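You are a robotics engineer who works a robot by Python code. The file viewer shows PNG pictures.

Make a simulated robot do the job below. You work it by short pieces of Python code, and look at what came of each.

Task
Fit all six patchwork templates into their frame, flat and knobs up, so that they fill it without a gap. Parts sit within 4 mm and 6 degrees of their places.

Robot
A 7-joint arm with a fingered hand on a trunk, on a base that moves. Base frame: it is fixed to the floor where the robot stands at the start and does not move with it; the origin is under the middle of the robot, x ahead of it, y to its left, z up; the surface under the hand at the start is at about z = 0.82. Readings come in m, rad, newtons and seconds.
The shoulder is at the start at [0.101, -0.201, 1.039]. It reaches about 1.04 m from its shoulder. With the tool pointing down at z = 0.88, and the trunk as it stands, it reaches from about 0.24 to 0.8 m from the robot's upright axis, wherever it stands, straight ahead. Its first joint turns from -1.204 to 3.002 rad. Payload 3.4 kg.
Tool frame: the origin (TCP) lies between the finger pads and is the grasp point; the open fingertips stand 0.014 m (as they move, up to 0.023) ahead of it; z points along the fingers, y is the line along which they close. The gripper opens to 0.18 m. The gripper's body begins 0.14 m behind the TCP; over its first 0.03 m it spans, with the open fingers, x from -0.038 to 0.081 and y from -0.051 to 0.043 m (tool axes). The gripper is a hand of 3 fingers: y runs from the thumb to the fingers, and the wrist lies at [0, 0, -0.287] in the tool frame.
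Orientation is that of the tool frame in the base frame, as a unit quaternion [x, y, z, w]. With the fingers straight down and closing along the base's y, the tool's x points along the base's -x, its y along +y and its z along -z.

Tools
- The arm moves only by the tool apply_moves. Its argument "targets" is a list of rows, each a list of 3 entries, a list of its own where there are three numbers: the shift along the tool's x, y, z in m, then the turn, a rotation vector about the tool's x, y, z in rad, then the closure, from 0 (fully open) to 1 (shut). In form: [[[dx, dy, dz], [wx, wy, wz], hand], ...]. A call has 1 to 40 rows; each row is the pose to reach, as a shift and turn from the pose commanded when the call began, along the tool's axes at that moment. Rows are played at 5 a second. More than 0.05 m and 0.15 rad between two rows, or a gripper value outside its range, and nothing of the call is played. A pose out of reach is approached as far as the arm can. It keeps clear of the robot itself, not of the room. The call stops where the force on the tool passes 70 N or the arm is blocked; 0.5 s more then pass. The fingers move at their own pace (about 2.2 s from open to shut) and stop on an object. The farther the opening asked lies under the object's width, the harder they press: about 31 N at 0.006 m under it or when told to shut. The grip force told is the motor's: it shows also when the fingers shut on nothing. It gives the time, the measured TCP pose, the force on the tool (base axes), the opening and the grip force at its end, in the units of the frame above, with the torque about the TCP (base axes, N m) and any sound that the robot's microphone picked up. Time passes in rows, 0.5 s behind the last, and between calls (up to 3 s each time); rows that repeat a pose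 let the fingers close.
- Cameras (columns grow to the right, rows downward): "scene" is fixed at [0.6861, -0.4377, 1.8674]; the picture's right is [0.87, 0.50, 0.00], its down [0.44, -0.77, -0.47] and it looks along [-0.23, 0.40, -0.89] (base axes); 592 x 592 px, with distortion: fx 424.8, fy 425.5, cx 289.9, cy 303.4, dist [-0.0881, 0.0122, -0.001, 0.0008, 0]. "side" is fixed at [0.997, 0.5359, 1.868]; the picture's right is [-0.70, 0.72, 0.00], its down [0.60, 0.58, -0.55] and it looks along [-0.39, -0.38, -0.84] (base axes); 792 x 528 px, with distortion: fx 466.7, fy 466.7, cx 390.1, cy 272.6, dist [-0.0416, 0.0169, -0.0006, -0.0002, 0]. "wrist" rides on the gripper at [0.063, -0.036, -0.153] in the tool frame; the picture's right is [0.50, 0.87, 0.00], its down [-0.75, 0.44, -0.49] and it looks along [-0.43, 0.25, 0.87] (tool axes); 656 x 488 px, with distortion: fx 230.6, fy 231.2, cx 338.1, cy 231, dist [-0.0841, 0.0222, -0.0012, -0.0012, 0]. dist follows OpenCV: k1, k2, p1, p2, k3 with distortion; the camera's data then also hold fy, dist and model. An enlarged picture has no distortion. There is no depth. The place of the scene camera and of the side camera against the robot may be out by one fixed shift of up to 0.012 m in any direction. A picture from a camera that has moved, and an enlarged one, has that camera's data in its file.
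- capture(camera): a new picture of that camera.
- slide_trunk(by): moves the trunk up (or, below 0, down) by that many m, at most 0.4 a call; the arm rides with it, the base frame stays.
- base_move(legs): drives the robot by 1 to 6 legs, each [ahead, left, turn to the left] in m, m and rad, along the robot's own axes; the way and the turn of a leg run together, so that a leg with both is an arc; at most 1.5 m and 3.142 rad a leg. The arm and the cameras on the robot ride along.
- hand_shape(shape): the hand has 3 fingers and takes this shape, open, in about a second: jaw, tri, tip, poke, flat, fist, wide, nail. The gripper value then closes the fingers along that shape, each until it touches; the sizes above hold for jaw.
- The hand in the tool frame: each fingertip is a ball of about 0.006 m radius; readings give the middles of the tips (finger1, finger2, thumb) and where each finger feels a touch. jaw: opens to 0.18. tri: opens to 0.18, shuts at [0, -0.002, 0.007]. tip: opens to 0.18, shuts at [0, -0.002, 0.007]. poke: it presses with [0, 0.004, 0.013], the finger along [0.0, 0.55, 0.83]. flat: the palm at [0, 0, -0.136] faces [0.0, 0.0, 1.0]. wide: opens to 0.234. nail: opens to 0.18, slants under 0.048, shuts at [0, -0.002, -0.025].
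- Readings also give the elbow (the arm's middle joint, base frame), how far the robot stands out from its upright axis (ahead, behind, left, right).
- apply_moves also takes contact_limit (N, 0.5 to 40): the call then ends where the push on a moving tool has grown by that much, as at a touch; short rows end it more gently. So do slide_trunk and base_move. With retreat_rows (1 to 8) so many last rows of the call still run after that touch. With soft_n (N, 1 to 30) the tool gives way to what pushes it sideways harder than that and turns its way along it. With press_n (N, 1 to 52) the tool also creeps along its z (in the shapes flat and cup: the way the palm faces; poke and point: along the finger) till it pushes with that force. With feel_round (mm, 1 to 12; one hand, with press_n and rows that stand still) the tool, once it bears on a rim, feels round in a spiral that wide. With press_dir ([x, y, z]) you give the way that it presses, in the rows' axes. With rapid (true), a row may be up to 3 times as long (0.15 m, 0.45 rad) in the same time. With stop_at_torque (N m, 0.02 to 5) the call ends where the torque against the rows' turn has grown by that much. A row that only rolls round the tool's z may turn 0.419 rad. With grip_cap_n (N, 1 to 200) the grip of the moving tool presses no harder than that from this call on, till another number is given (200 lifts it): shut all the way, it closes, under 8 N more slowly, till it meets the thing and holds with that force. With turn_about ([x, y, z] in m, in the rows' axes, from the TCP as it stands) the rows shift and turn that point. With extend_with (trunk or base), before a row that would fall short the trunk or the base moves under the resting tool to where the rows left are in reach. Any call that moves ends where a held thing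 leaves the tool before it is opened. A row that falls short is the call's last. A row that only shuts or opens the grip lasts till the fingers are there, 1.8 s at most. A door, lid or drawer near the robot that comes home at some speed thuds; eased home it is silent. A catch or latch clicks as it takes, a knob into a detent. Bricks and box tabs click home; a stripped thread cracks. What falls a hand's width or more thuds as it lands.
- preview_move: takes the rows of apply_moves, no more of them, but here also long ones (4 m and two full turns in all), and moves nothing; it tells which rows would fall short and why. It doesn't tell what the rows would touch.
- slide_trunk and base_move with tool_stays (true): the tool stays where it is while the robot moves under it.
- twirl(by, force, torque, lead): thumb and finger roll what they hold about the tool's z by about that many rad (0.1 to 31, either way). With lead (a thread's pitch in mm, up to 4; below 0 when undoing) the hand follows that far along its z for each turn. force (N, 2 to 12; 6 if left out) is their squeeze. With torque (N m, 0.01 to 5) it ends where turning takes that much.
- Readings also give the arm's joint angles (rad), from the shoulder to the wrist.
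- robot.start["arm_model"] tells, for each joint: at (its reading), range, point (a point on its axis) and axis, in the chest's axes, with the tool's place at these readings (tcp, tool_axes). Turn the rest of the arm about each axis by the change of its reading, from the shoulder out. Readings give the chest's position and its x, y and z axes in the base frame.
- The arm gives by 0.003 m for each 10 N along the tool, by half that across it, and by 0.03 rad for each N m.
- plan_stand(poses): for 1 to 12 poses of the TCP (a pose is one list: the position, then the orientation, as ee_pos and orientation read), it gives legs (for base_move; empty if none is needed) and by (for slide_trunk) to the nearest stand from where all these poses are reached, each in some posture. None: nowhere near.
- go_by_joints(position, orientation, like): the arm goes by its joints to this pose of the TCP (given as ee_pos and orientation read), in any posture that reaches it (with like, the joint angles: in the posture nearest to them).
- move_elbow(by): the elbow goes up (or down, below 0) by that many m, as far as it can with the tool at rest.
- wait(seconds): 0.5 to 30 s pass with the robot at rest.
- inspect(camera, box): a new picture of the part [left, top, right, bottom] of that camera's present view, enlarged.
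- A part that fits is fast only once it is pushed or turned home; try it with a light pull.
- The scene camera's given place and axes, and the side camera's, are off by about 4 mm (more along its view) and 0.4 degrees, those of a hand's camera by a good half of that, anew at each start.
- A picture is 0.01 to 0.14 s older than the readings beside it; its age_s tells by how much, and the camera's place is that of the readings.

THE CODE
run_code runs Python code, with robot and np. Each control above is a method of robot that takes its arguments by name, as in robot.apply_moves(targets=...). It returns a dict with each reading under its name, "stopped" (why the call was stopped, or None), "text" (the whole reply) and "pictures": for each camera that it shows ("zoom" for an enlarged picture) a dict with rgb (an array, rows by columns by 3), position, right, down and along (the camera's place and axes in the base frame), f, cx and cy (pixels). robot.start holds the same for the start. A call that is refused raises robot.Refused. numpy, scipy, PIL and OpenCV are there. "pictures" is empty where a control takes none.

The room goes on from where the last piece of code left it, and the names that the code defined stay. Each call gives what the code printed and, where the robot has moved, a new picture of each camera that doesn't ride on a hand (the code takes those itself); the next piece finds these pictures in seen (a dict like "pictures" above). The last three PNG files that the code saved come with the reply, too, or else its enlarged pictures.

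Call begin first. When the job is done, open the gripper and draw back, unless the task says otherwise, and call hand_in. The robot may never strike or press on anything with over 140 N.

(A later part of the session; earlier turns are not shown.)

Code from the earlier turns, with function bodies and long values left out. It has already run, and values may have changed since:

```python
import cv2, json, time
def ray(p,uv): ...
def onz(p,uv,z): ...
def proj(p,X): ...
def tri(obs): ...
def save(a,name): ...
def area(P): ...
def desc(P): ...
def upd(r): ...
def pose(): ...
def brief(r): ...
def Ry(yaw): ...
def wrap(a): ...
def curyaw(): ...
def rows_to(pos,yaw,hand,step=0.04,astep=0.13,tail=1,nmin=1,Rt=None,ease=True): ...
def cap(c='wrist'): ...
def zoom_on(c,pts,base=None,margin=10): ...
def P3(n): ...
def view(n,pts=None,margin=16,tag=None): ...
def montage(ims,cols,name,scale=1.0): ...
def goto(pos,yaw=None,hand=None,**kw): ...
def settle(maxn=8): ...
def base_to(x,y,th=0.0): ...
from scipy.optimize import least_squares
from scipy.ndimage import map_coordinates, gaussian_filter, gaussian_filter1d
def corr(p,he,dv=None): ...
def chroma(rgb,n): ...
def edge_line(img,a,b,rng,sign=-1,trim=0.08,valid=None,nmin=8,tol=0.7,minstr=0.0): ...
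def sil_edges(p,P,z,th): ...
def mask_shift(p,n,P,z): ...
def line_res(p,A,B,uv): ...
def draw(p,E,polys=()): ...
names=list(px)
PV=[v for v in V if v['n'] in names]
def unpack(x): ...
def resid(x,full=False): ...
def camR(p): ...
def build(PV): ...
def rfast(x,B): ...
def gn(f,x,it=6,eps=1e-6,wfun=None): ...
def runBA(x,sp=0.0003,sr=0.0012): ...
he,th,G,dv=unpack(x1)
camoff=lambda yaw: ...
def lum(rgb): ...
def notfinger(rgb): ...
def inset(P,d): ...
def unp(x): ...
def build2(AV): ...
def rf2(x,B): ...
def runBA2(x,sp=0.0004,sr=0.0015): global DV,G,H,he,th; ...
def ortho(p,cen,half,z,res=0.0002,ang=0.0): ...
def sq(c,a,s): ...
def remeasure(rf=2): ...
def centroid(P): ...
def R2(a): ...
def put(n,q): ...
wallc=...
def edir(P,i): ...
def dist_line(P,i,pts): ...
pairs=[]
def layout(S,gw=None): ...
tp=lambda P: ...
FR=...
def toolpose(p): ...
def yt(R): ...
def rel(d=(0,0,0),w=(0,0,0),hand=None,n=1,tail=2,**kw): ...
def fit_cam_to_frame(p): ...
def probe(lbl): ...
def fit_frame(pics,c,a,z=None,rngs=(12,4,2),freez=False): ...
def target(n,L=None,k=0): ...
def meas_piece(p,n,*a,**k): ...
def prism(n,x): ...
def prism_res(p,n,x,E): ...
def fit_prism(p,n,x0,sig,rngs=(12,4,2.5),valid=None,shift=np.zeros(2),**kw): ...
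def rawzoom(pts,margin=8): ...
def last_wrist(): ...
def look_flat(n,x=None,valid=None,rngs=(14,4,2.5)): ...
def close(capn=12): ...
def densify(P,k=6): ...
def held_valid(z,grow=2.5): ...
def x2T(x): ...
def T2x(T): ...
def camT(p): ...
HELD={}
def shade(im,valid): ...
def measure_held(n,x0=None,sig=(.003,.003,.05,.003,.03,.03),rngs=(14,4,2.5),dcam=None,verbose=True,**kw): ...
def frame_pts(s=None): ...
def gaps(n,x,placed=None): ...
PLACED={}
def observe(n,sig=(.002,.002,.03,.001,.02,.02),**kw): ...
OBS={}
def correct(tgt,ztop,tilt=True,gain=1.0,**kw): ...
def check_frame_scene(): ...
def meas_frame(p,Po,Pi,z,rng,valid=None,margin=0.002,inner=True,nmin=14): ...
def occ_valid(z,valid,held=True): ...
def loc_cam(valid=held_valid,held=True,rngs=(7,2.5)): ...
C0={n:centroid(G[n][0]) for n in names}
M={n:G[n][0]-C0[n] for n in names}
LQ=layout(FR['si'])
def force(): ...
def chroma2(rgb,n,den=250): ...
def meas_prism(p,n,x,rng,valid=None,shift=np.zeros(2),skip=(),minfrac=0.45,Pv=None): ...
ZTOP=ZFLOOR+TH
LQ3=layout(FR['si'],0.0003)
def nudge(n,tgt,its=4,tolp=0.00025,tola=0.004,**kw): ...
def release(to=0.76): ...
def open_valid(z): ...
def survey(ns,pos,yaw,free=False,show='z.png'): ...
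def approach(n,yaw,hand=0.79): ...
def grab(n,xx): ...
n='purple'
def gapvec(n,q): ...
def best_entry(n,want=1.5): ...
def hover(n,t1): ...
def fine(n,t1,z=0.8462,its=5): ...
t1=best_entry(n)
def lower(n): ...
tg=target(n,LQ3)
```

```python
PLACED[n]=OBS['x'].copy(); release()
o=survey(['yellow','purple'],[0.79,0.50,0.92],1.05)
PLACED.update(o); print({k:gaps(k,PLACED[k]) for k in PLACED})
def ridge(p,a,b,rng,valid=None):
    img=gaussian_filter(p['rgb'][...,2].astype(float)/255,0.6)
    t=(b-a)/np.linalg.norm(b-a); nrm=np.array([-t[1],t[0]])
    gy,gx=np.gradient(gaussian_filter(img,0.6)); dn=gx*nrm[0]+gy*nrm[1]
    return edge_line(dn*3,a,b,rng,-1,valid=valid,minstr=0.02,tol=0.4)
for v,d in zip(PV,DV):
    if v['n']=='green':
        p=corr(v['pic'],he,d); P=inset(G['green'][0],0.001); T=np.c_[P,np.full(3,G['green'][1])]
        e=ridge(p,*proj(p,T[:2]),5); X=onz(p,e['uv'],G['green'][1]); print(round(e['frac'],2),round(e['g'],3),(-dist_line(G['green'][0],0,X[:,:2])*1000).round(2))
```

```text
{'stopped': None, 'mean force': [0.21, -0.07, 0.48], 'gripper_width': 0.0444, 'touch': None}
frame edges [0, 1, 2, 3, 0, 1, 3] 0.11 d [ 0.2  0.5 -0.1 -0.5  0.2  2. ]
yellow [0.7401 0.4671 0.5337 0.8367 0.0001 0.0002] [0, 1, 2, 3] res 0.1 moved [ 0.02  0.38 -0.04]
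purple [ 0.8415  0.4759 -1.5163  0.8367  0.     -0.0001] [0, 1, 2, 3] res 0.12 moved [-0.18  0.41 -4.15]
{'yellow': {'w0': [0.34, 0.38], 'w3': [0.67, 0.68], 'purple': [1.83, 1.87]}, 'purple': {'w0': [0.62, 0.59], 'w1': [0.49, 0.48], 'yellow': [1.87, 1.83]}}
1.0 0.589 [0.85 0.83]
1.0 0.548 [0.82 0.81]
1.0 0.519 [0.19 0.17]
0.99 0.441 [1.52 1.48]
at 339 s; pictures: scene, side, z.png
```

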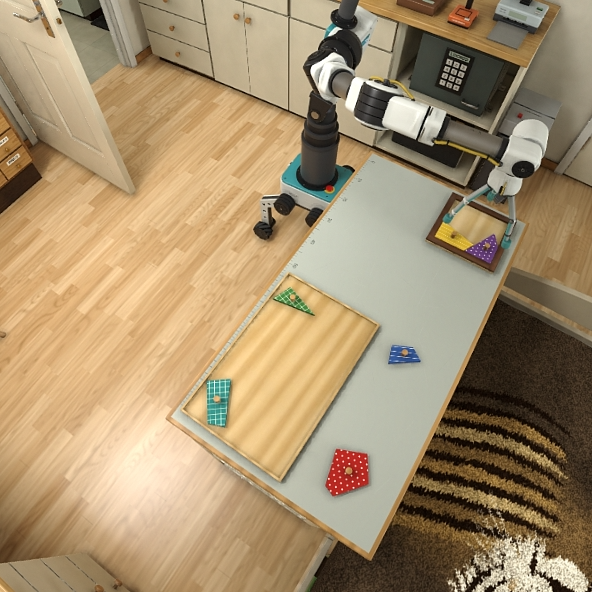

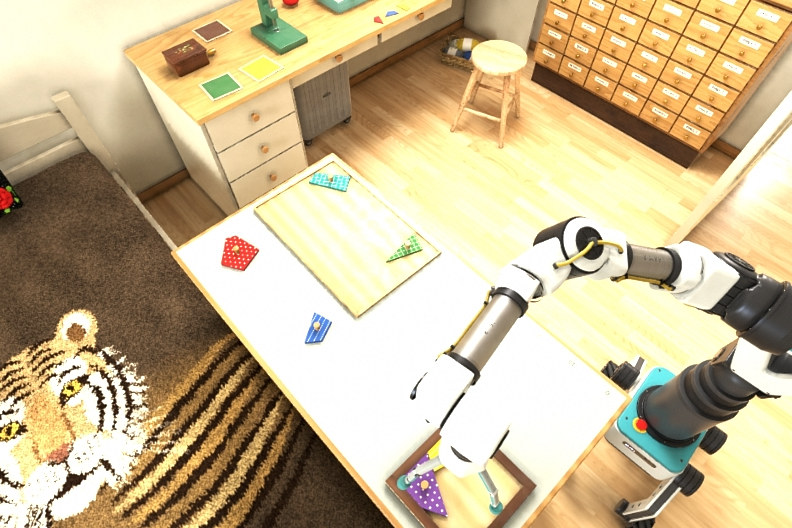

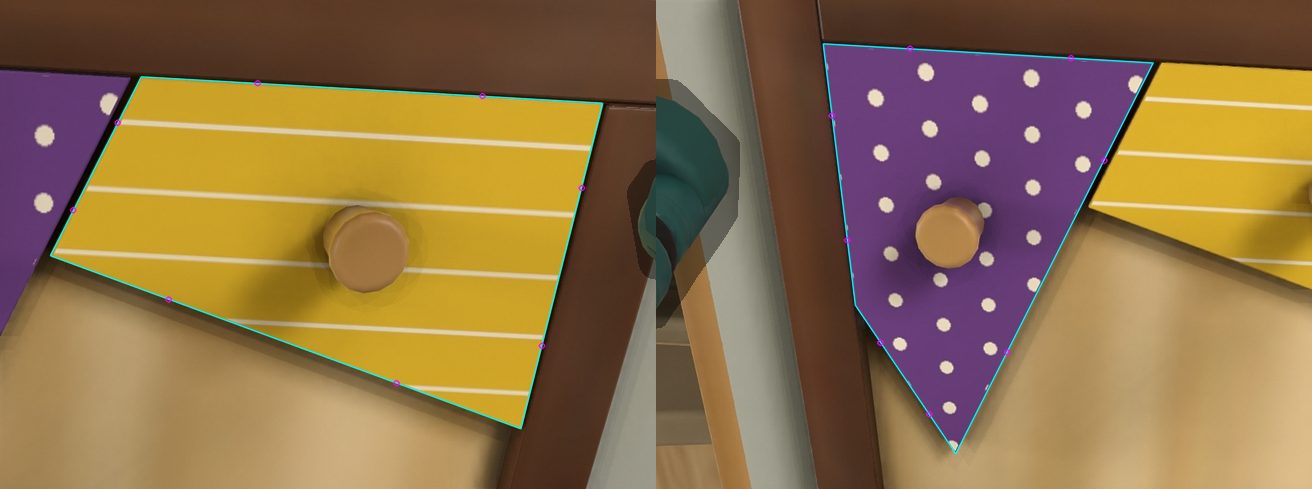

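```python
M['green_r']=inset(M['green'],0.00083)
_mp=meas_prism
def meas_prism(p,n,x,rng,valid=None,shift=np.zeros(2),**kw):
    E=_mp(p,n,x,rng,valid,shift,**kw)
    if n=='green':
        T,_=prism('green_r',x); a,b=proj(p,T[:2])+shift
        e=ridge(p,a,b,rng,valid)
        if e is not None and e['frac']>0.6 and e['n']>=12 and e['g']>0.12: e.update(i=0,bot=False,ob='green_r'); E.append(e)
    return E
def prism_res(p,n,x,E):
    out=[]
    for e in E:
        T,Bt=prism(e.get('ob',n),x); m=len(T); X=Bt if e['bot'] else T
        out.append(line_res(p,X[e['i']],X[(e['i']+1)%m],e['uv']))
    return np.concatenate(out) if E else np.zeros(0)
n='green'
goto([0.60,0.50,0.94],1.14,0)
base_to(0.02,0.36)
xx=approach(n,1.14)
grab(n,xx)
```

```text
base None [0.0158, 0.3556, -0.006] [0.5334, -0.0192, 0.9416] 0.1797
settled 1 [0.0158, 0.3557, -0.006] [0.534, -0.0193, 0.9407]
green pose [ 0.4244  0.0395 -0.0017  0.8345  0.0004  0.0001] edges [1, 2, 2, 0] res 0.06 rel tool [ -0.21   1.6  -54.41]
{'stopped': None, 'time': 355.9, 'ee_pos': [0.423, 0.0394, 0.8522], 'orientation': [-0.54, 0.842, -0.001, -0.002], 'contact_force': [-0.8, 0.2, -1.0], 'gripper_width': 0.0385, 'finger_force': 0.1, 'fingertips': [[0.0211, 0.0122, 0.0078], [-0.0217, 0.0135, 0.0075], [-0.0005, -0.0249, 0.0071]]}
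{'stopped': None, 'contact_force': [0.2, -1.0, -0.6], 'mean force': [-0.05, 0.05, 0.17], 'gripper_width': 0.0155, 'finger_force': 8.2, 'fingertips': [[0.0089, 0.0057, 0.0061], [-0.0081, 0.0056, 0.0058], [0.0, -0.0117, 0.0067]], 'touch': [[0.0057, 0.0026, 0.0063], [-0.0042, 0.0028, 0.0061], [0.001, -0.0079, 0.0056]]}
held green [ 0.4252  0.0394  0.0192  0.8341  0.0004 -0.0256] edges [(1, 0, 34), (2, 1, 195), (2, 0, 97), (0, 0, 27)] res 0.03 sd [ 0.41  0.08  7.29  0.3   8.44 22.92]
held green [ 0.4259  0.0376  0.0205  0.9053  0.0026 -0.0008] edges [(1, 0, 23), (2, 1, 191), (2, 0, 66), (0, 0, 28)] res 0.1 sd [ 0.41  0.09  7.05  0.35  8.98 22.44]
at 363 s; pictures: scene, side, a.png, z.png
```

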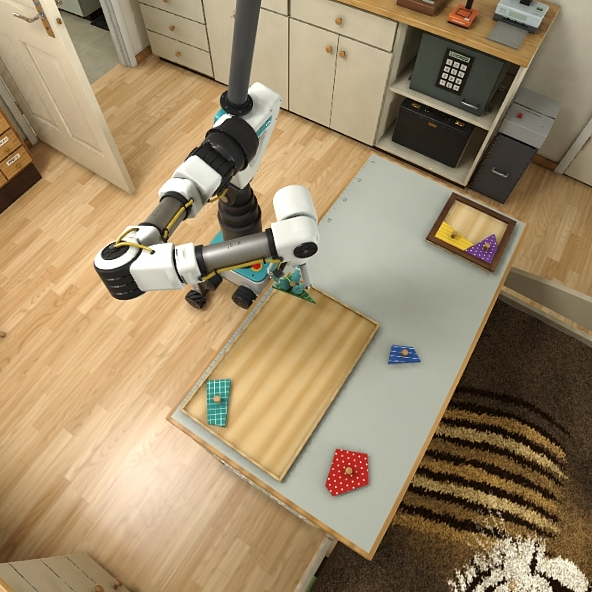

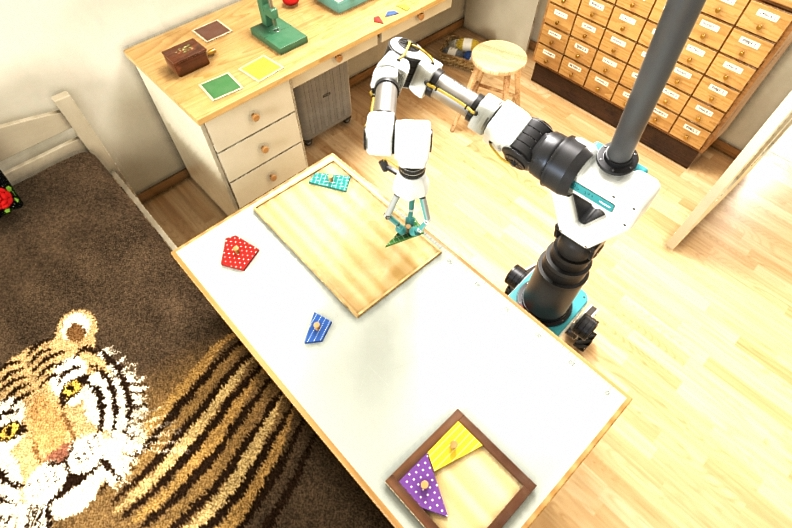

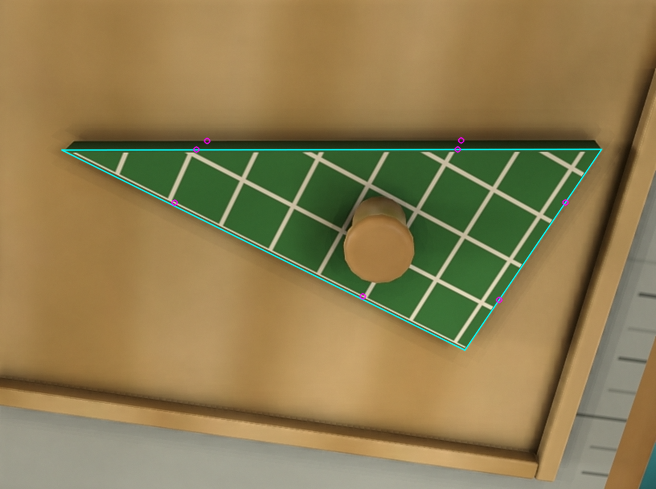

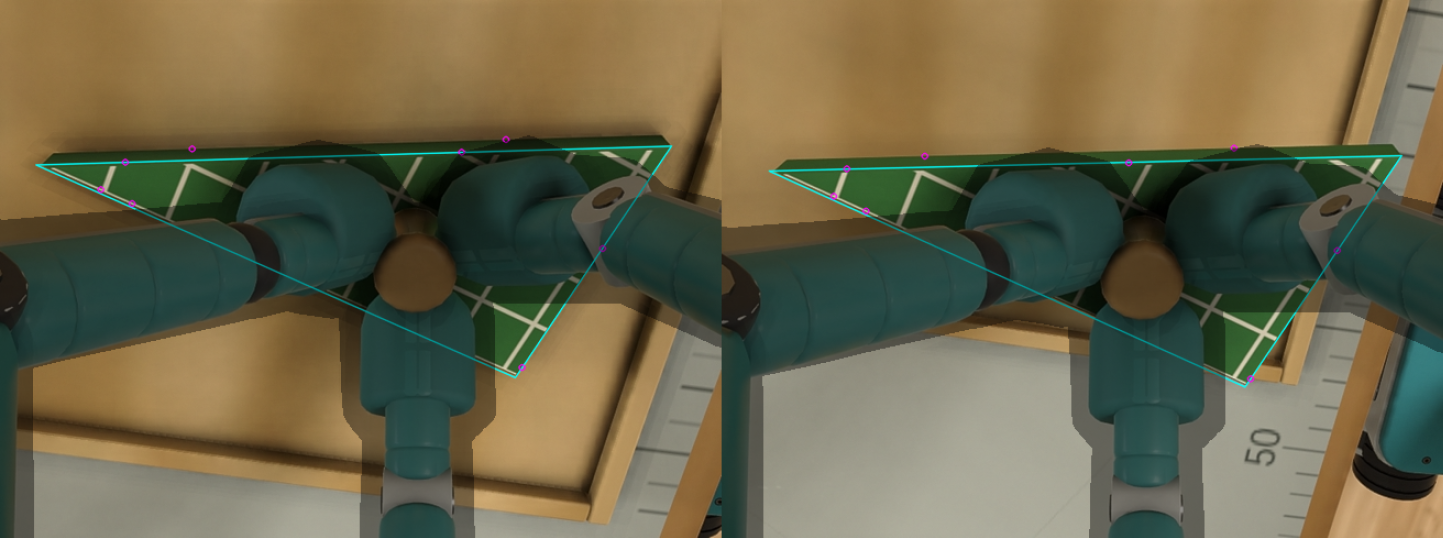

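```python
CAP={'r':0.008,'h':0.0185}
def cap_pts(p,x,rng=4,span=1.75):
    T=x2T(x); c=T[:3,3]+T[:3,2]*CAP['h']; away=(T[:3,:3].T@(c-p['position']))[:2]; a0=np.arctan2(away[1],away[0])
    ph=a0+np.linspace(-span,span,36); X=c+(T[:3,:2]@np.array([np.cos(ph),np.sin(ph)])).T*CAP['r']
    uv=proj(p,X); cc=proj(p,c)[0]; dn=uv-cc; dn/=np.linalg.norm(dn,axis=1,keepdims=True)
    o=np.arange(-rng-3,rng+3.01,0.25); pts=uv[:,None]+o[None,:,None]*dn[:,None]; lin=p['rgb'].astype(float)/255
    g=np.sqrt(sum((gaussian_filter1d(map_coordinates(lin[...,k],[pts[...,1],pts[...,0]],order=3,mode='nearest'),2.5,axis=1,order=1)*4)**2 for k in range(3)))
    g[:,:12]=0;g[:,-12:]=0; j=g.argmax(1); ok=(g.max(1)>0.02)&(j>12)&(j<len(o)-13)
    return pts[np.arange(len(j)),j][ok]
def cap_res(p,x,uv,r=None,h=None):
    T=x2T(x); c=T[:3,3]+T[:3,2]*(CAP['h'] if h is None else h); d=ray(p,uv); t=((c-p['position'])@T[:3,2])/(d@T[:3,2])
    return np.linalg.norm(p['position']+d*t[:,None]-c,axis=1)-(CAP['r'] if r is None else r)
rs=[]
for v,d in zip(PV,DV):
    if v['n'] in('teal','blue','purple','red') :
        p=corr(v['pic'],he,d); x=np.array([*C0[v['n']],0,G[v['n']][1],0,0]); uv=cap_pts(p,x,5)
        s=least_squares(lambda q:cap_res(p,x,uv,q[0]/1000,q[1]/1000)*1000,[8,18.5],loss='soft_l1',f_scale=0.08)
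        ang=np.degrees(np.arccos(-ray(p,proj(p,x[[0,1,3]]))[0,2])); rs.append([*s.x,ang]); print(v['n'],len(uv),s.x.round(2),round(ang),np.median(np.abs(s.fun)).round(3))
rs=np.array(rs); CAP['r'],CAP['h']=np.median(rs[rs[:,2]>17,:2],0)/1000; print(CAP)
def fit_prism(p,n,x0,sig,rngs=(12,4,2.5),valid=None,shift=np.zeros(2),usecap=None,**kw):
    x=np.array(x0,float); x0=x.copy(); sig=np.array(sig); usecap=USECAP if usecap is None else usecap
    for k,rng in enumerate(rngs):
        E=meas_prism(p,n,x,rng,valid,shift if k==0 else np.zeros(2),**kw); m=2*len(E)
        uv=cap_pts(p,x,5 if k<len(rngs)-1 else 3) if usecap and rng<10 else np.zeros((0,2)); mc=len(uv)
        f=lambda x: np.r_[prism_res(p,n,x,E)/0.00006,cap_res(p,x,uv)/0.0002 if mc else [],(x-x0)/sig]
        x,J=gn(f,x,2); x,J=gn(f,x,5,wfun=lambda r:np.r_[1/np.sqrt(1+(r[:m]/3)**2),1/np.sqrt(1+(r[m:m+mc]/0.8)**2),np.ones(6)])
    CAP['last']=(mc,np.median(np.abs(cap_res(p,x,uv)))*1000 if mc else None)
    return x,E,prism_res(p,n,x,E)*1000,np.sqrt(np.diag(np.linalg.inv(J.T@J)))
USECAP=True
for i in range(2):
    x,im=measure_held(n,rngs=(7,4,3)); HELD['T']=HELD['Tnew']; print(CAP['last'])
save(im,'z.png')
```

```text
teal 35 [ 7.91 19.07] 12 0.074
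teal 35 [ 7.88 18.97] 19 0.06
teal 35 [ 7.91 19.09] 20 0.066
teal 35 [ 7.89 18.99] 21 0.089
teal 35 [ 7.86 19.48] 20 0.084
teal 35 [ 8.02 18.64] 18 0.065
teal 36 [ 7.93 19.08] 15 0.055
teal 35 [ 7.97 19.02] 14 0.045
teal 36 [ 7.95 18.64] 8 0.058
red 36 [ 7.98 18.71] 18 0.054
red 36 [ 7.9  19.15] 19 0.04
red 36 [ 7.93 19.09] 19 0.056
red 35 [ 7.92 19.08] 20 0.056
blue 36 [ 7.89 18.98] 20 0.046
blue 35 [ 7.92 19.1 ] 19 0.035
blue 36 [ 7.92 18.69] 19 0.06
blue 36 [ 7.92 18.87] 19 0.053
purple 36 [ 7.91 18.5 ] 19 0.036
purple 35 [ 7.88 19.3 ] 18 0.076
purple 36 [ 7.89 19.09] 19 0.04
purple 36 [ 7.9  19.12] 20 0.073
{'r': 0.007911190688741103, 'h': 0.019077926913223645}
held green [ 0.4261  0.0377  0.0215  0.9047  0.0203 -0.0015] edges [(1, 0, 28), (2, 1, 188), (2, 0, 62), (0, 0, 28)] res 0.45 sd [0.05 0.08 1.61 0.2  4.19 2.54]
(36, 0.07182960451418592)
held green [0.4259 0.0378 0.0248 0.9045 0.0157 0.0033] edges [(1, 0, 28), (2, 1, 189), (2, 0, 67), (0, 0, 28)] res 0.2 sd [0.06 0.09 1.89 0.24 4.7  2.75]
(36, 0.0785148803910578)
at 363 s; pictures: z.png
```

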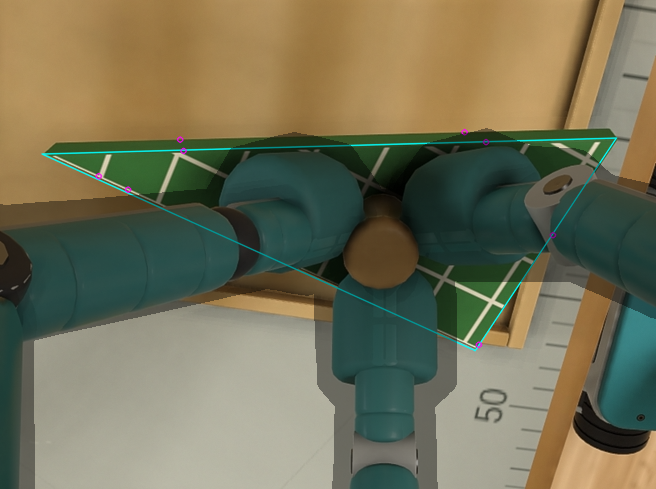

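```python
_el=edge_line
def edge_line(img,a,b,rng,sign=-1,trim=0.03,**kw): return _el(img,a,b,rng,sign,trim=trim,**kw)
_mp2=meas_prism
def meas_prism(p,n,x,rng,*a,**kw):
    E=_mp2(p,n,x,rng,*a,**kw); bots={e['i'] for e in E if e['bot']}
    return [e for e in E if not(e['ob']==n and not e['bot'] and e['i'] in bots and (e['g']<0.025 or e['frac']<0.75))]
for i in range(2):
    x,im=measure_held(n,rngs=(7,4,3)); HELD['T']=HELD['Tnew']; print(CAP['last'])
goto([0.56,-0.02,0.93],0.3,1.0,step=0.02,astep=0.08)
base_to(0.085,0.88)
x,im=measure_held(n,rngs=(12,6,4,3)); HELD['T']=HELD['Tnew']
xf,_=check_frame_scene(); assert np.linalg.norm(xf[:2]-FR['c'])<0.001
t1=best_entry(n); hover(n,t1); fine(n,t1)
```

```text
held green [ 0.426   0.0376  0.0222  0.9049  0.0198 -0.0005] edges [(1, 0, 41), (2, 1, 221), (0, 0, 42)] res 0.27 sd [0.05 0.1  1.66 0.23 3.96 2.66]
(36, 0.06703047951091712)
held green [ 0.426   0.0376  0.0219  0.905   0.0204 -0.0007] edges [(1, 0, 40), (2, 1, 216), (0, 0, 41)] res 0.27 sd [0.06 0.1  1.73 0.24 4.16 2.72]
(36, 0.060150796554451005)
base None [0.0856, 0.8813, 0.002] [0.629, 0.5114, 0.9301] 0.0153
settled 1 [0.0856, 0.8814, 0.002] [0.6287, 0.512, 0.9301]
held green [ 0.6293  0.5089 -0.8122  0.9127  0.0043 -0.0125] edges [(1, 0, 46), (2, 1, 226), (0, 0, 40)] res 0.27 sd [0.07 0.1  1.79 0.24 2.42 4.38]
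frame by scene: shift mm [ 0.22 -0.01] mrad -0.8 3
entry [ 0.8572  0.5766 -1.206 ] [0.82 1.23 1.08 1.27 0.84 1.03]
pos err [-0.009  -0.0042 -0.0027] time: 374.5
ee_pos: [0.8482, 0.5724, 0.9123]
orientation: [0.035, 0.999, 0.001, 0.002]
contact_force: [0.1, -0.4, -0.9]
ft_torque: [-0.02, -0.02, 0.01]
gripper_width: 0.0153
finger_force: 10.4
shape: tri
fingertips: [[0.009, 0.0047, 0.0057], [-0.0085, 0.0037, 0.0055], [0.0, -0.0117, 0.0067]]
touch: [[0.0066, 0.0016, 0.0048], [-0.0043, 0.0019, 0.0061], [0.001, -0.008, 0.0052]]
joint angles: [-1.084
time: 374.5
ee_pos: [0.8482, 0.5724, 0.9123]
orientation: [0.035, 0.999, 0.001, 0.002]
contact_force: [0.1, -0.4, -0.9]
ft_torque: [-0.02, -0.02, 0.01]
gripper_width: 0.0153
finger_force: 10.4
shape: tri
fingertips: [[0.009, 0.0047, 0.0057], [-0.0085, 0.0037, 0.0055], [0.0, -0.0117, 0.0067]]
touch: [[0.0066, 0.0016, 0.0048], [-0.0043, 0.0019, 0.0061], [0.001, -0.008, 0.0052]]
joint angles: [-1.084, 2.55, 1.374, 0.74, -1.391, 1.695, 1.78]
elbow: [0.4938, 0.4961, 1.1542]
out of reach, approached as far as the arm can: row 13 (row 13: joint 2 at its end (1 is at the shoulder); short by 0.005 m and 0.0 rad)
joints allow a turn about the tool's z of: [1.222, -4.712]
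trunk travel left (down, up): [-0.18, 0.363]
robot x, y, heading: [0.0854, 0.8812, 0.002]
stands out: [0.824, 0.281, 0.256, 0.467]
chest position: [0.156, 0.8788, 1.0758]
chest axes: [[0.9746, 0.0029, -0.2241], [-0.0019, 1.0, 0.0049], [0.2241, -0.0043, 0.9745]]
stops so far: 1
Traceback (most recent call last):
  File "code50", line 14, in <module>
    t1=best_entry(n); hover(n,t1); fine(n,t1)
                      ~~~~~^^^^^^
  File "code44", line 19, in hover
    goto(np.r_[t1[:2],0.915],curyaw()+wrap(t1[2]-x[2]),1.0,step=0.02,astep=0.08,tail=2)
    ~~~~^^^^^^^^^^^^^^^^^^^^^^^^^^^^^^^^^^^^^^^^^^^^^^^^^^^^^^^^^^^^^^^^^^^^^^^^^^^^^^^
  File "code10", line 6, in goto
    print(r['text']); raise RuntimeError('goto failed')
                      ^^^^^^^^^^^^^^^^^^^^^^^^^^^^^^^^^
RuntimeError: goto failed
at 374 s; pictures: scene, side, 560_zoom.png, 566_zoom.png, 567_zoom.png
```

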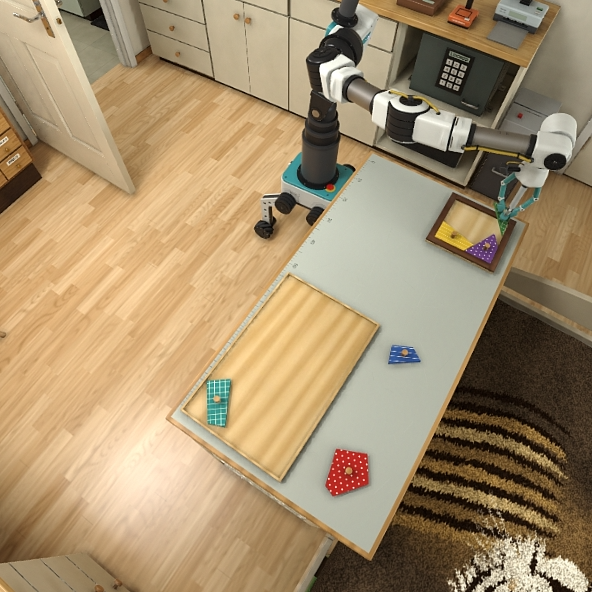

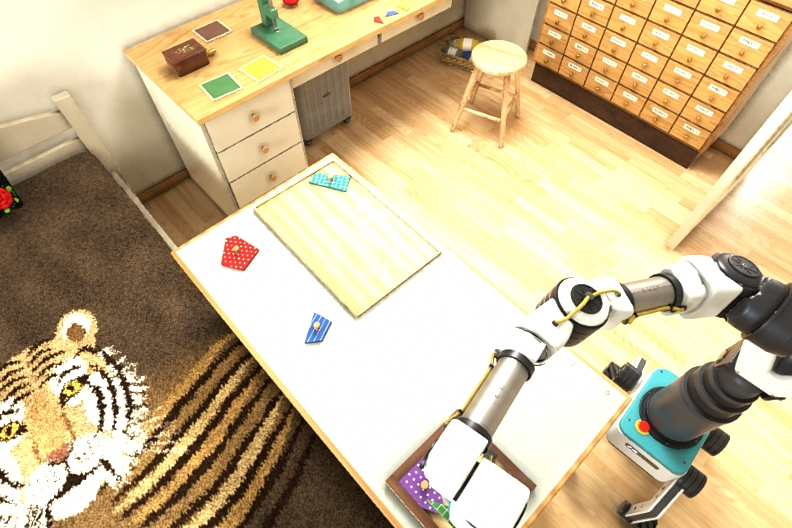

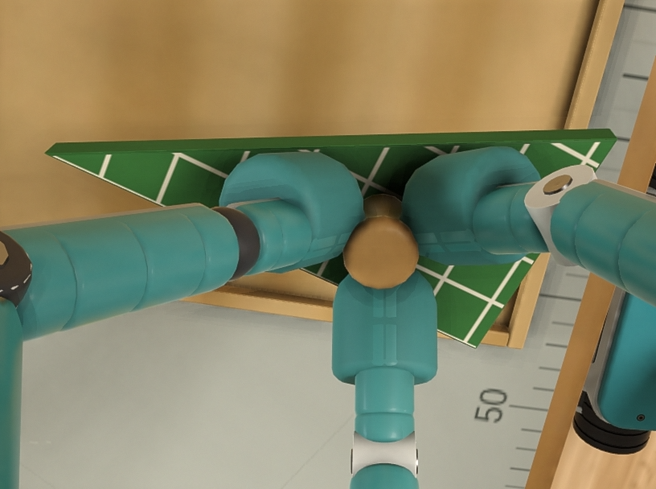

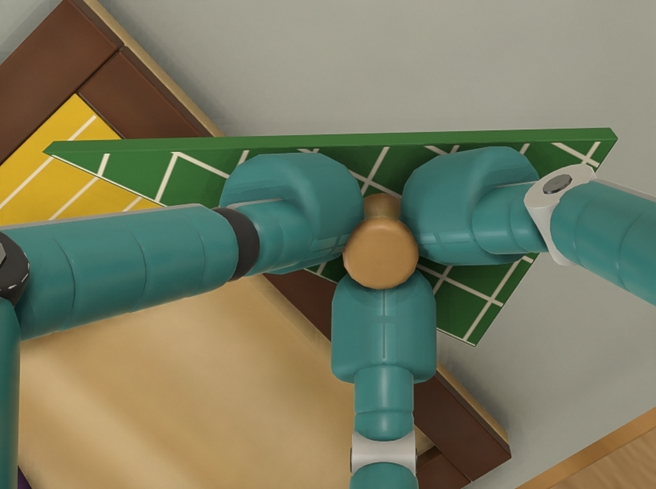

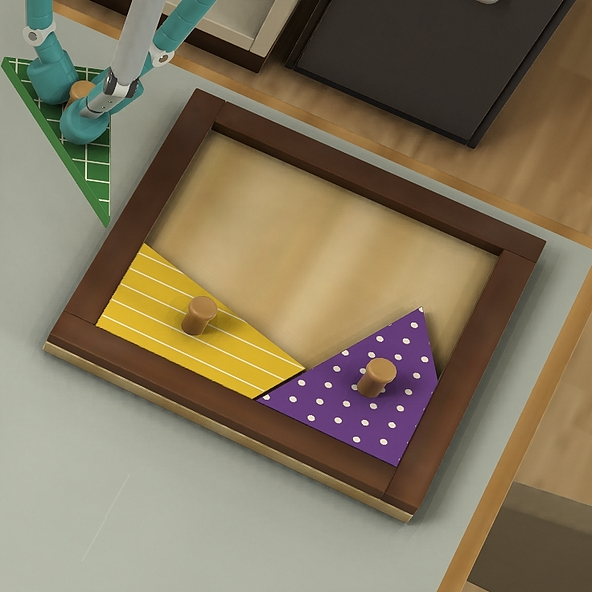

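```python
goto([0.77,0.53,0.93],None,1.0,step=0.02)
r=upd(robot.slide_trunk(by=-0.07,tool_stays=True)); print(r['stopped'],r['ee_pos'],r['chest position'],r['joint angles'],r['elbow'])
base_to(0.09,0.93)
for zz in (0.915,0.852): print(robot.preview_move(targets=rows_to(np.r_[t1[:2]+[0.01,0.01],zz],curyaw(),1.0,tail=0))['text'][:100])
x,im=measure_held(n,rngs=(12,6,4,3)); HELD['T']=HELD['Tnew']; print(prism_res(HELD['p'],n,x,HELD['E']).round(5),[(e['i'],e['frac'],e['s']) for e in HELD['E']])
save(cv2.resize(draw(HELD['p'],HELD['E'],[prism(n,x)[0]]),None,fx=2.2,fy=2.2,interpolation=cv2.INTER_CUBIC),'z.png')
```

```text
pos err [-0.0002  0.0012  0.0047] time: 376.3
ee_pos: [0.7698, 0.5312, 0.9347]
orientation: [0.035, 0.999, -0.002, -0.002]
contact_force: [0.1, 0.0, -0.4]
ft_torque: [-0.01, 0.01, -0.01]
gripper_width: 0.0152
finger_force: 10.7
shape: tri
fingertips: [[0.009, 0.0047, 0.0057], [-0.0072, 0.0044, 0.0062], [0.0, -0.0117, 0.0067]]
touch: [[0.0055, 0.0025, 0.0049], [-0.0039, 0.002, 0.0052], [0.0012, -0.0077, 0.0069]]
joint angles: [-0.8
None [0.7692, 0.532, 0.9335] [0.1926, 0.878, 1.0058] [-0.642, 2.281, 1.203, 1.168, -1.272, 1.792, 1.911] [0.4436, 0.4119, 1.1407]
base None [0.091, 0.9241, -0.006] [0.7736, 0.5619, 0.93] 0.0152
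settled 6 [0.0917, 0.9275, -0.01] [0.7729, 0.5704, 0.933]
every row is in reach
fingertips at the last pose, as now bent (base frame): [[0.859, 0.592, 0.91], 
every row is in reach
fingertips at the last pose, as now bent (base frame): [[0.859, 0.592, 0.847],
held green [ 0.7726  0.5673 -1.1982  0.9169  0.0087 -0.0075] edges [(1, 0, 46), (2, 1, 220), (0, 0, 41)] res 0.47 sd [0.09 0.08 1.78 0.24 2.15 4.57]
[-0.00003  0.00047 -0.00003  0.00001  0.00007 -0.00003] [(1, 0.9583333333333334, array([0.01931483, 0.68467681])), (2, 0.9865470852017937, array([0.23064223, 0.79398354])), (0, 1.0, array([-0.03501972,  0.34493138]))]
at 387 s; pictures: scene, side, z.png
```

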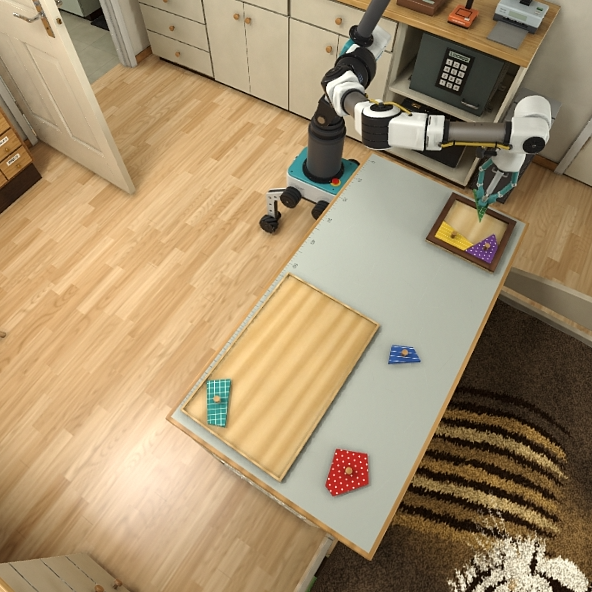

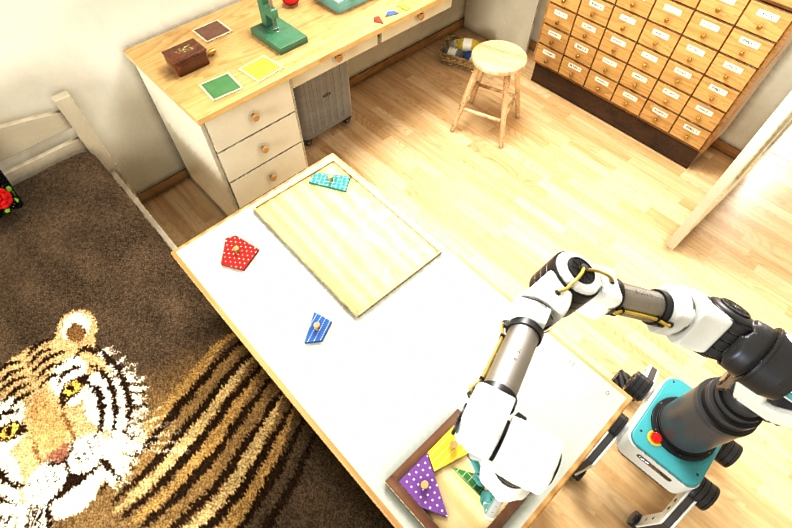

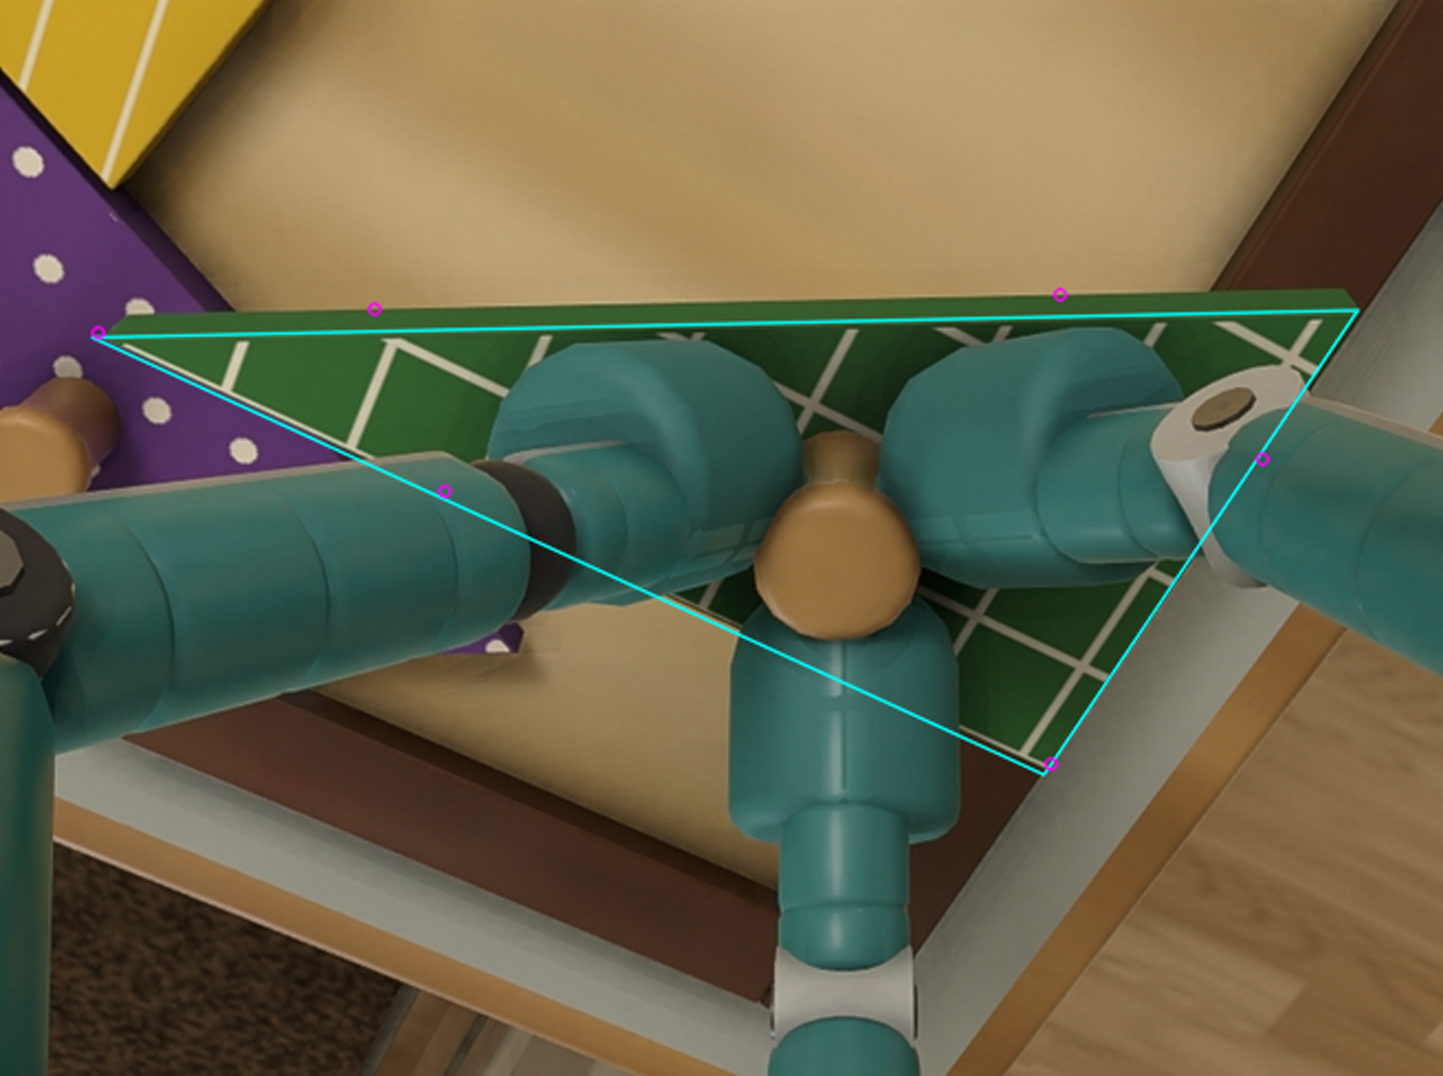

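```python
KO={}
for n_ in names:
    data=[]
    for v,d in zip(PV,DV):
        if v['n']==n_ and len(v['E'])>=3:
            p=corr(v['pic'],he,d); x=np.array([*C0[n_],0,G[n_][1],0,0]); data.append((p,x,cap_pts(p,x,5)))
    s=least_squares(lambda q:np.concatenate([cap_res(p,x+np.r_[q/1000,0,0,0,0],uv) for p,x,uv in data])*1000,[0,0],loss='soft_l1',f_scale=0.08) if data else None
    KO[n_]=centroid(inset(M[n_],-0.00055)); print(n_,len(data),None if s is None else s.x.round(2),(KO[n_]*1000).round(2))
_cp,_cr=cap_pts,cap_res
def kx(x):
    x=np.array(x,float); o=R2(x[2])@KO[CAP['n']]; x[:2]+=o; return x
def cap_pts(p,x,*a,**k): return _cp(p,kx(x),*a,**k)
def cap_res(p,x,*a,**k): return _cr(p,kx(x),*a,**k)
_fp=fit_prism
def fit_prism(p,n,*a,**k):
    CAP['n']=n; return _fp(p,n,*a,**k)
x,im=measure_held(n,rngs=(6,4,3)); HELD['T']=HELD['Tnew']
hover(n,t1); fine(n,t1)
```

```text
yellow 5 [0.01 0.04] [0.02 0.02]
green 1 [0.39 0.  ] [ 0.34 -0.08]
purple 3 [-0.09 -0.06] [-0.07 -0.04]
blue 4 [ 0.   -0.03] [ 0.03 -0.04]
teal 9 [0.03 0.02] [ 0.02 -0.  ]
red 4 [-0.04 -0.02] [-0.01 -0.  ]
held green [ 0.7725  0.5675 -1.2011  0.917   0.0004 -0.0068] edges [(1, 0, 46), (2, 1, 219), (0, 0, 41)] res 0.32 sd [0.09 0.08 1.89 0.25 2.13 4.89]
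held green [ 0.8566  0.5753 -1.1904  0.8781 -0.0083 -0.0009] edges [(1, 0, 45), (2, 1, 232), (0, 0, 41)] res 0.06 sd [0.08 0.07 1.76 0.22 2.07 4.44]
 move [  0.67   1.18 -27.56] [  8.3   0.9 -15.6]
 obs x [ 0.8563  0.5757 -1.2069  0.8499 -0.0023  0.0048] bot-floor 13.41 fe 6 0.10 pe [1, 2, 0] 0.07 d [-0.8 -0.3 -0.9  0.6  0.8  1.5] {'w1': [1.74, 2.05], 'w2': [2.04, 2.17], 'purple': [-0.38, -0.24]}
 move [ 0.89  0.9  -3.71] [ 0.  -0.   0.9]
 obs x [ 0.858   0.5767 -1.2107  0.8459 -0.006   0.0038] bot-floor 9.41 fe 5 0.12 pe [1, 2, 0] 0.09 d [-0.2 -0.7  0.4 -0.1 -0.3  0.1] {'w1': [0.4, 0.29], 'w2': [1.09, 0.99], 'purple': [1.45, 1.39]}
 move [-0.78 -0.05  0.28] [ 0.  -0.   4.7]
 obs x [ 0.8573  0.5772 -1.1995  0.8461 -0.0033  0.0068] bot-floor 9.59 fe 5 0.15 pe [1, 2, 0] 0.09 d [ 0.  -0.3  0.2  0.4 -0.6 -1.4] {'w1': [0.25, 1.36], 'w2': [0.4, 0.98], 'purple': [1.35, 1.86]}
 move [-0.12 -0.56  0.1 ] [ 0.  -0.  -6.4]
 obs x [ 0.8569  0.5768 -1.2204  0.8461 -0.0026  0.0098] bot-floor 9.57 fe 5 0.17 pe [1, 2, 0] 0.09 d [-0.1  0.9 -0.7  1.5 -0.8  0.1] {'w1': [2.2, 1.03], 'w2': [1.21, 0.52], 'purple': [0.31, -0.24]}
 move [ 0.13 -0.2   0.15] [ 2.6 -9.8 14.4]
 obs x [ 0.857   0.5764 -1.2128  0.8468  0.0036 -0.0009] bot-floor 10.28 fe 5 0.13 pe [1, 2, 0] 0.09 d [-0.4  0.4 -0.6  0.6  0.1  0.5] {'w1': [1.51, 1.17], 'w2': [1.45, 1.22], 'purple': [0.41, 0.24]}
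 move [ 0.19  0.23 -0.58] [-0.   0.   6.8]
 obs x [ 0.8567  0.5762 -1.2039  0.846  -0.0028 -0.004 ] bot-floor 9.52 fe 6 0.13 pe [1, 2, 0] 0.09 d [ 0.5 -0.1 -0.1  0.4 -0.4  1.2] {'w1': [1.16, 1.79], 'w2': [1.53, 1.83], 'purple': [0.23, 0.52]}
corner err mm 0.59
at 397 s; pictures: scene, side, z.png
```

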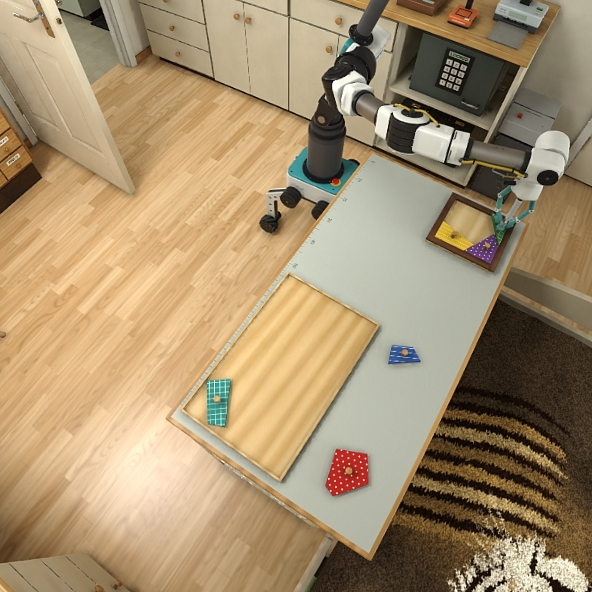

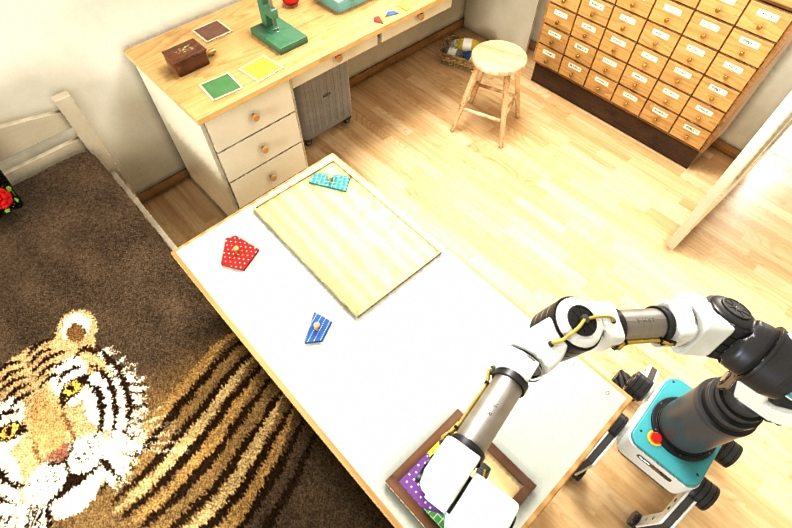

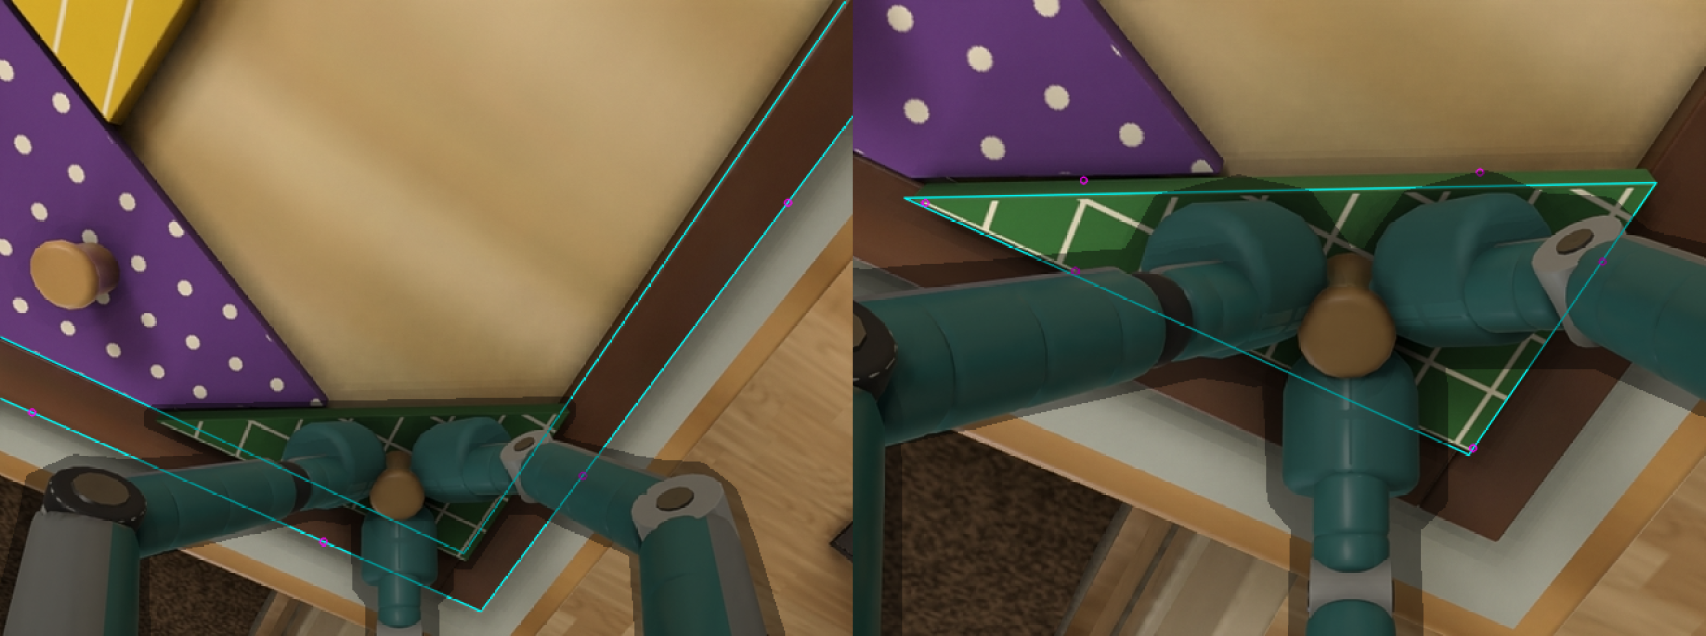

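```python
def trim(n,t1,z=0.8458,need=0.55,its=8):
    for k in range(its):
        x=OBS['x']; g=gapvec(n,x[:3])[0]
        if g.min()>need and np.abs(x[4:]).max()<0.018 and abs(x[3]-z)<0.0012: print('ok gaps',g.round(2)); return True
        t=t1.copy()
        if abs(wrap(t1[2]-x[2]))<0.005: t[2]=x[2]
        correct(t,z if abs(x[3]-z)>0.0008 else x[3],tilt=np.abs(x[4:]).max()>0.012,gain=0.8); observe(n)
    return False
if trim(n,t1): lower(n)
```

```text
move [0.41 0.37 0.  ] [0. 0. 0.]
 obs x [ 0.8572  0.5768 -1.2047  0.8463 -0.0044 -0.0032] bot-floor 9.76 fe 5 0.14 pe [1, 2, 0] 0.10 d [-0.1 -0.5 -0.4  0.5 -0.7  2.1] {'w1': [0.75, 1.29], 'w2': [0.85, 1.12], 'purple': [0.95, 1.2]}
ok gaps [0.75 1.29 0.85 1.11 0.95 1.2 ]
None [0.4, 1.2, 0.6]
 obs x [ 0.8568  0.5763 -1.2059  0.8406 -0.0027 -0.0022] bot-floor 4.14 fe 5 0.15 pe [1, 2, 0] 0.11 d [-0.9 -0.3  0.5 -0.2 -0.4  2.4] {'w1': [1.14, 1.55], 'w2': [1.47, 1.66], 'purple': [0.38, 0.56]}
stopped in row 12: the force on the tool changed by as much as was asked; the commanded pose now lies on the row's line, as far along as the tool got [-0.4, 0.5, 1.9]
 obs x [ 0.8572  0.577  -1.2086  0.8376 -0.0078 -0.0252] bot-floor 1.07 fe 5 0.14 pe [1, 2, 0] 0.11 d [-0.2  0.5 -0.2  0.7  0.2 -0.1] {'w1': [1.06, 1.18], 'w2': [0.79, 0.82], 'purple': [0.92, 0.96]}
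F [-0.34  0.11  1.9 ]
at 403 s; pictures: scene, side, z.png
```

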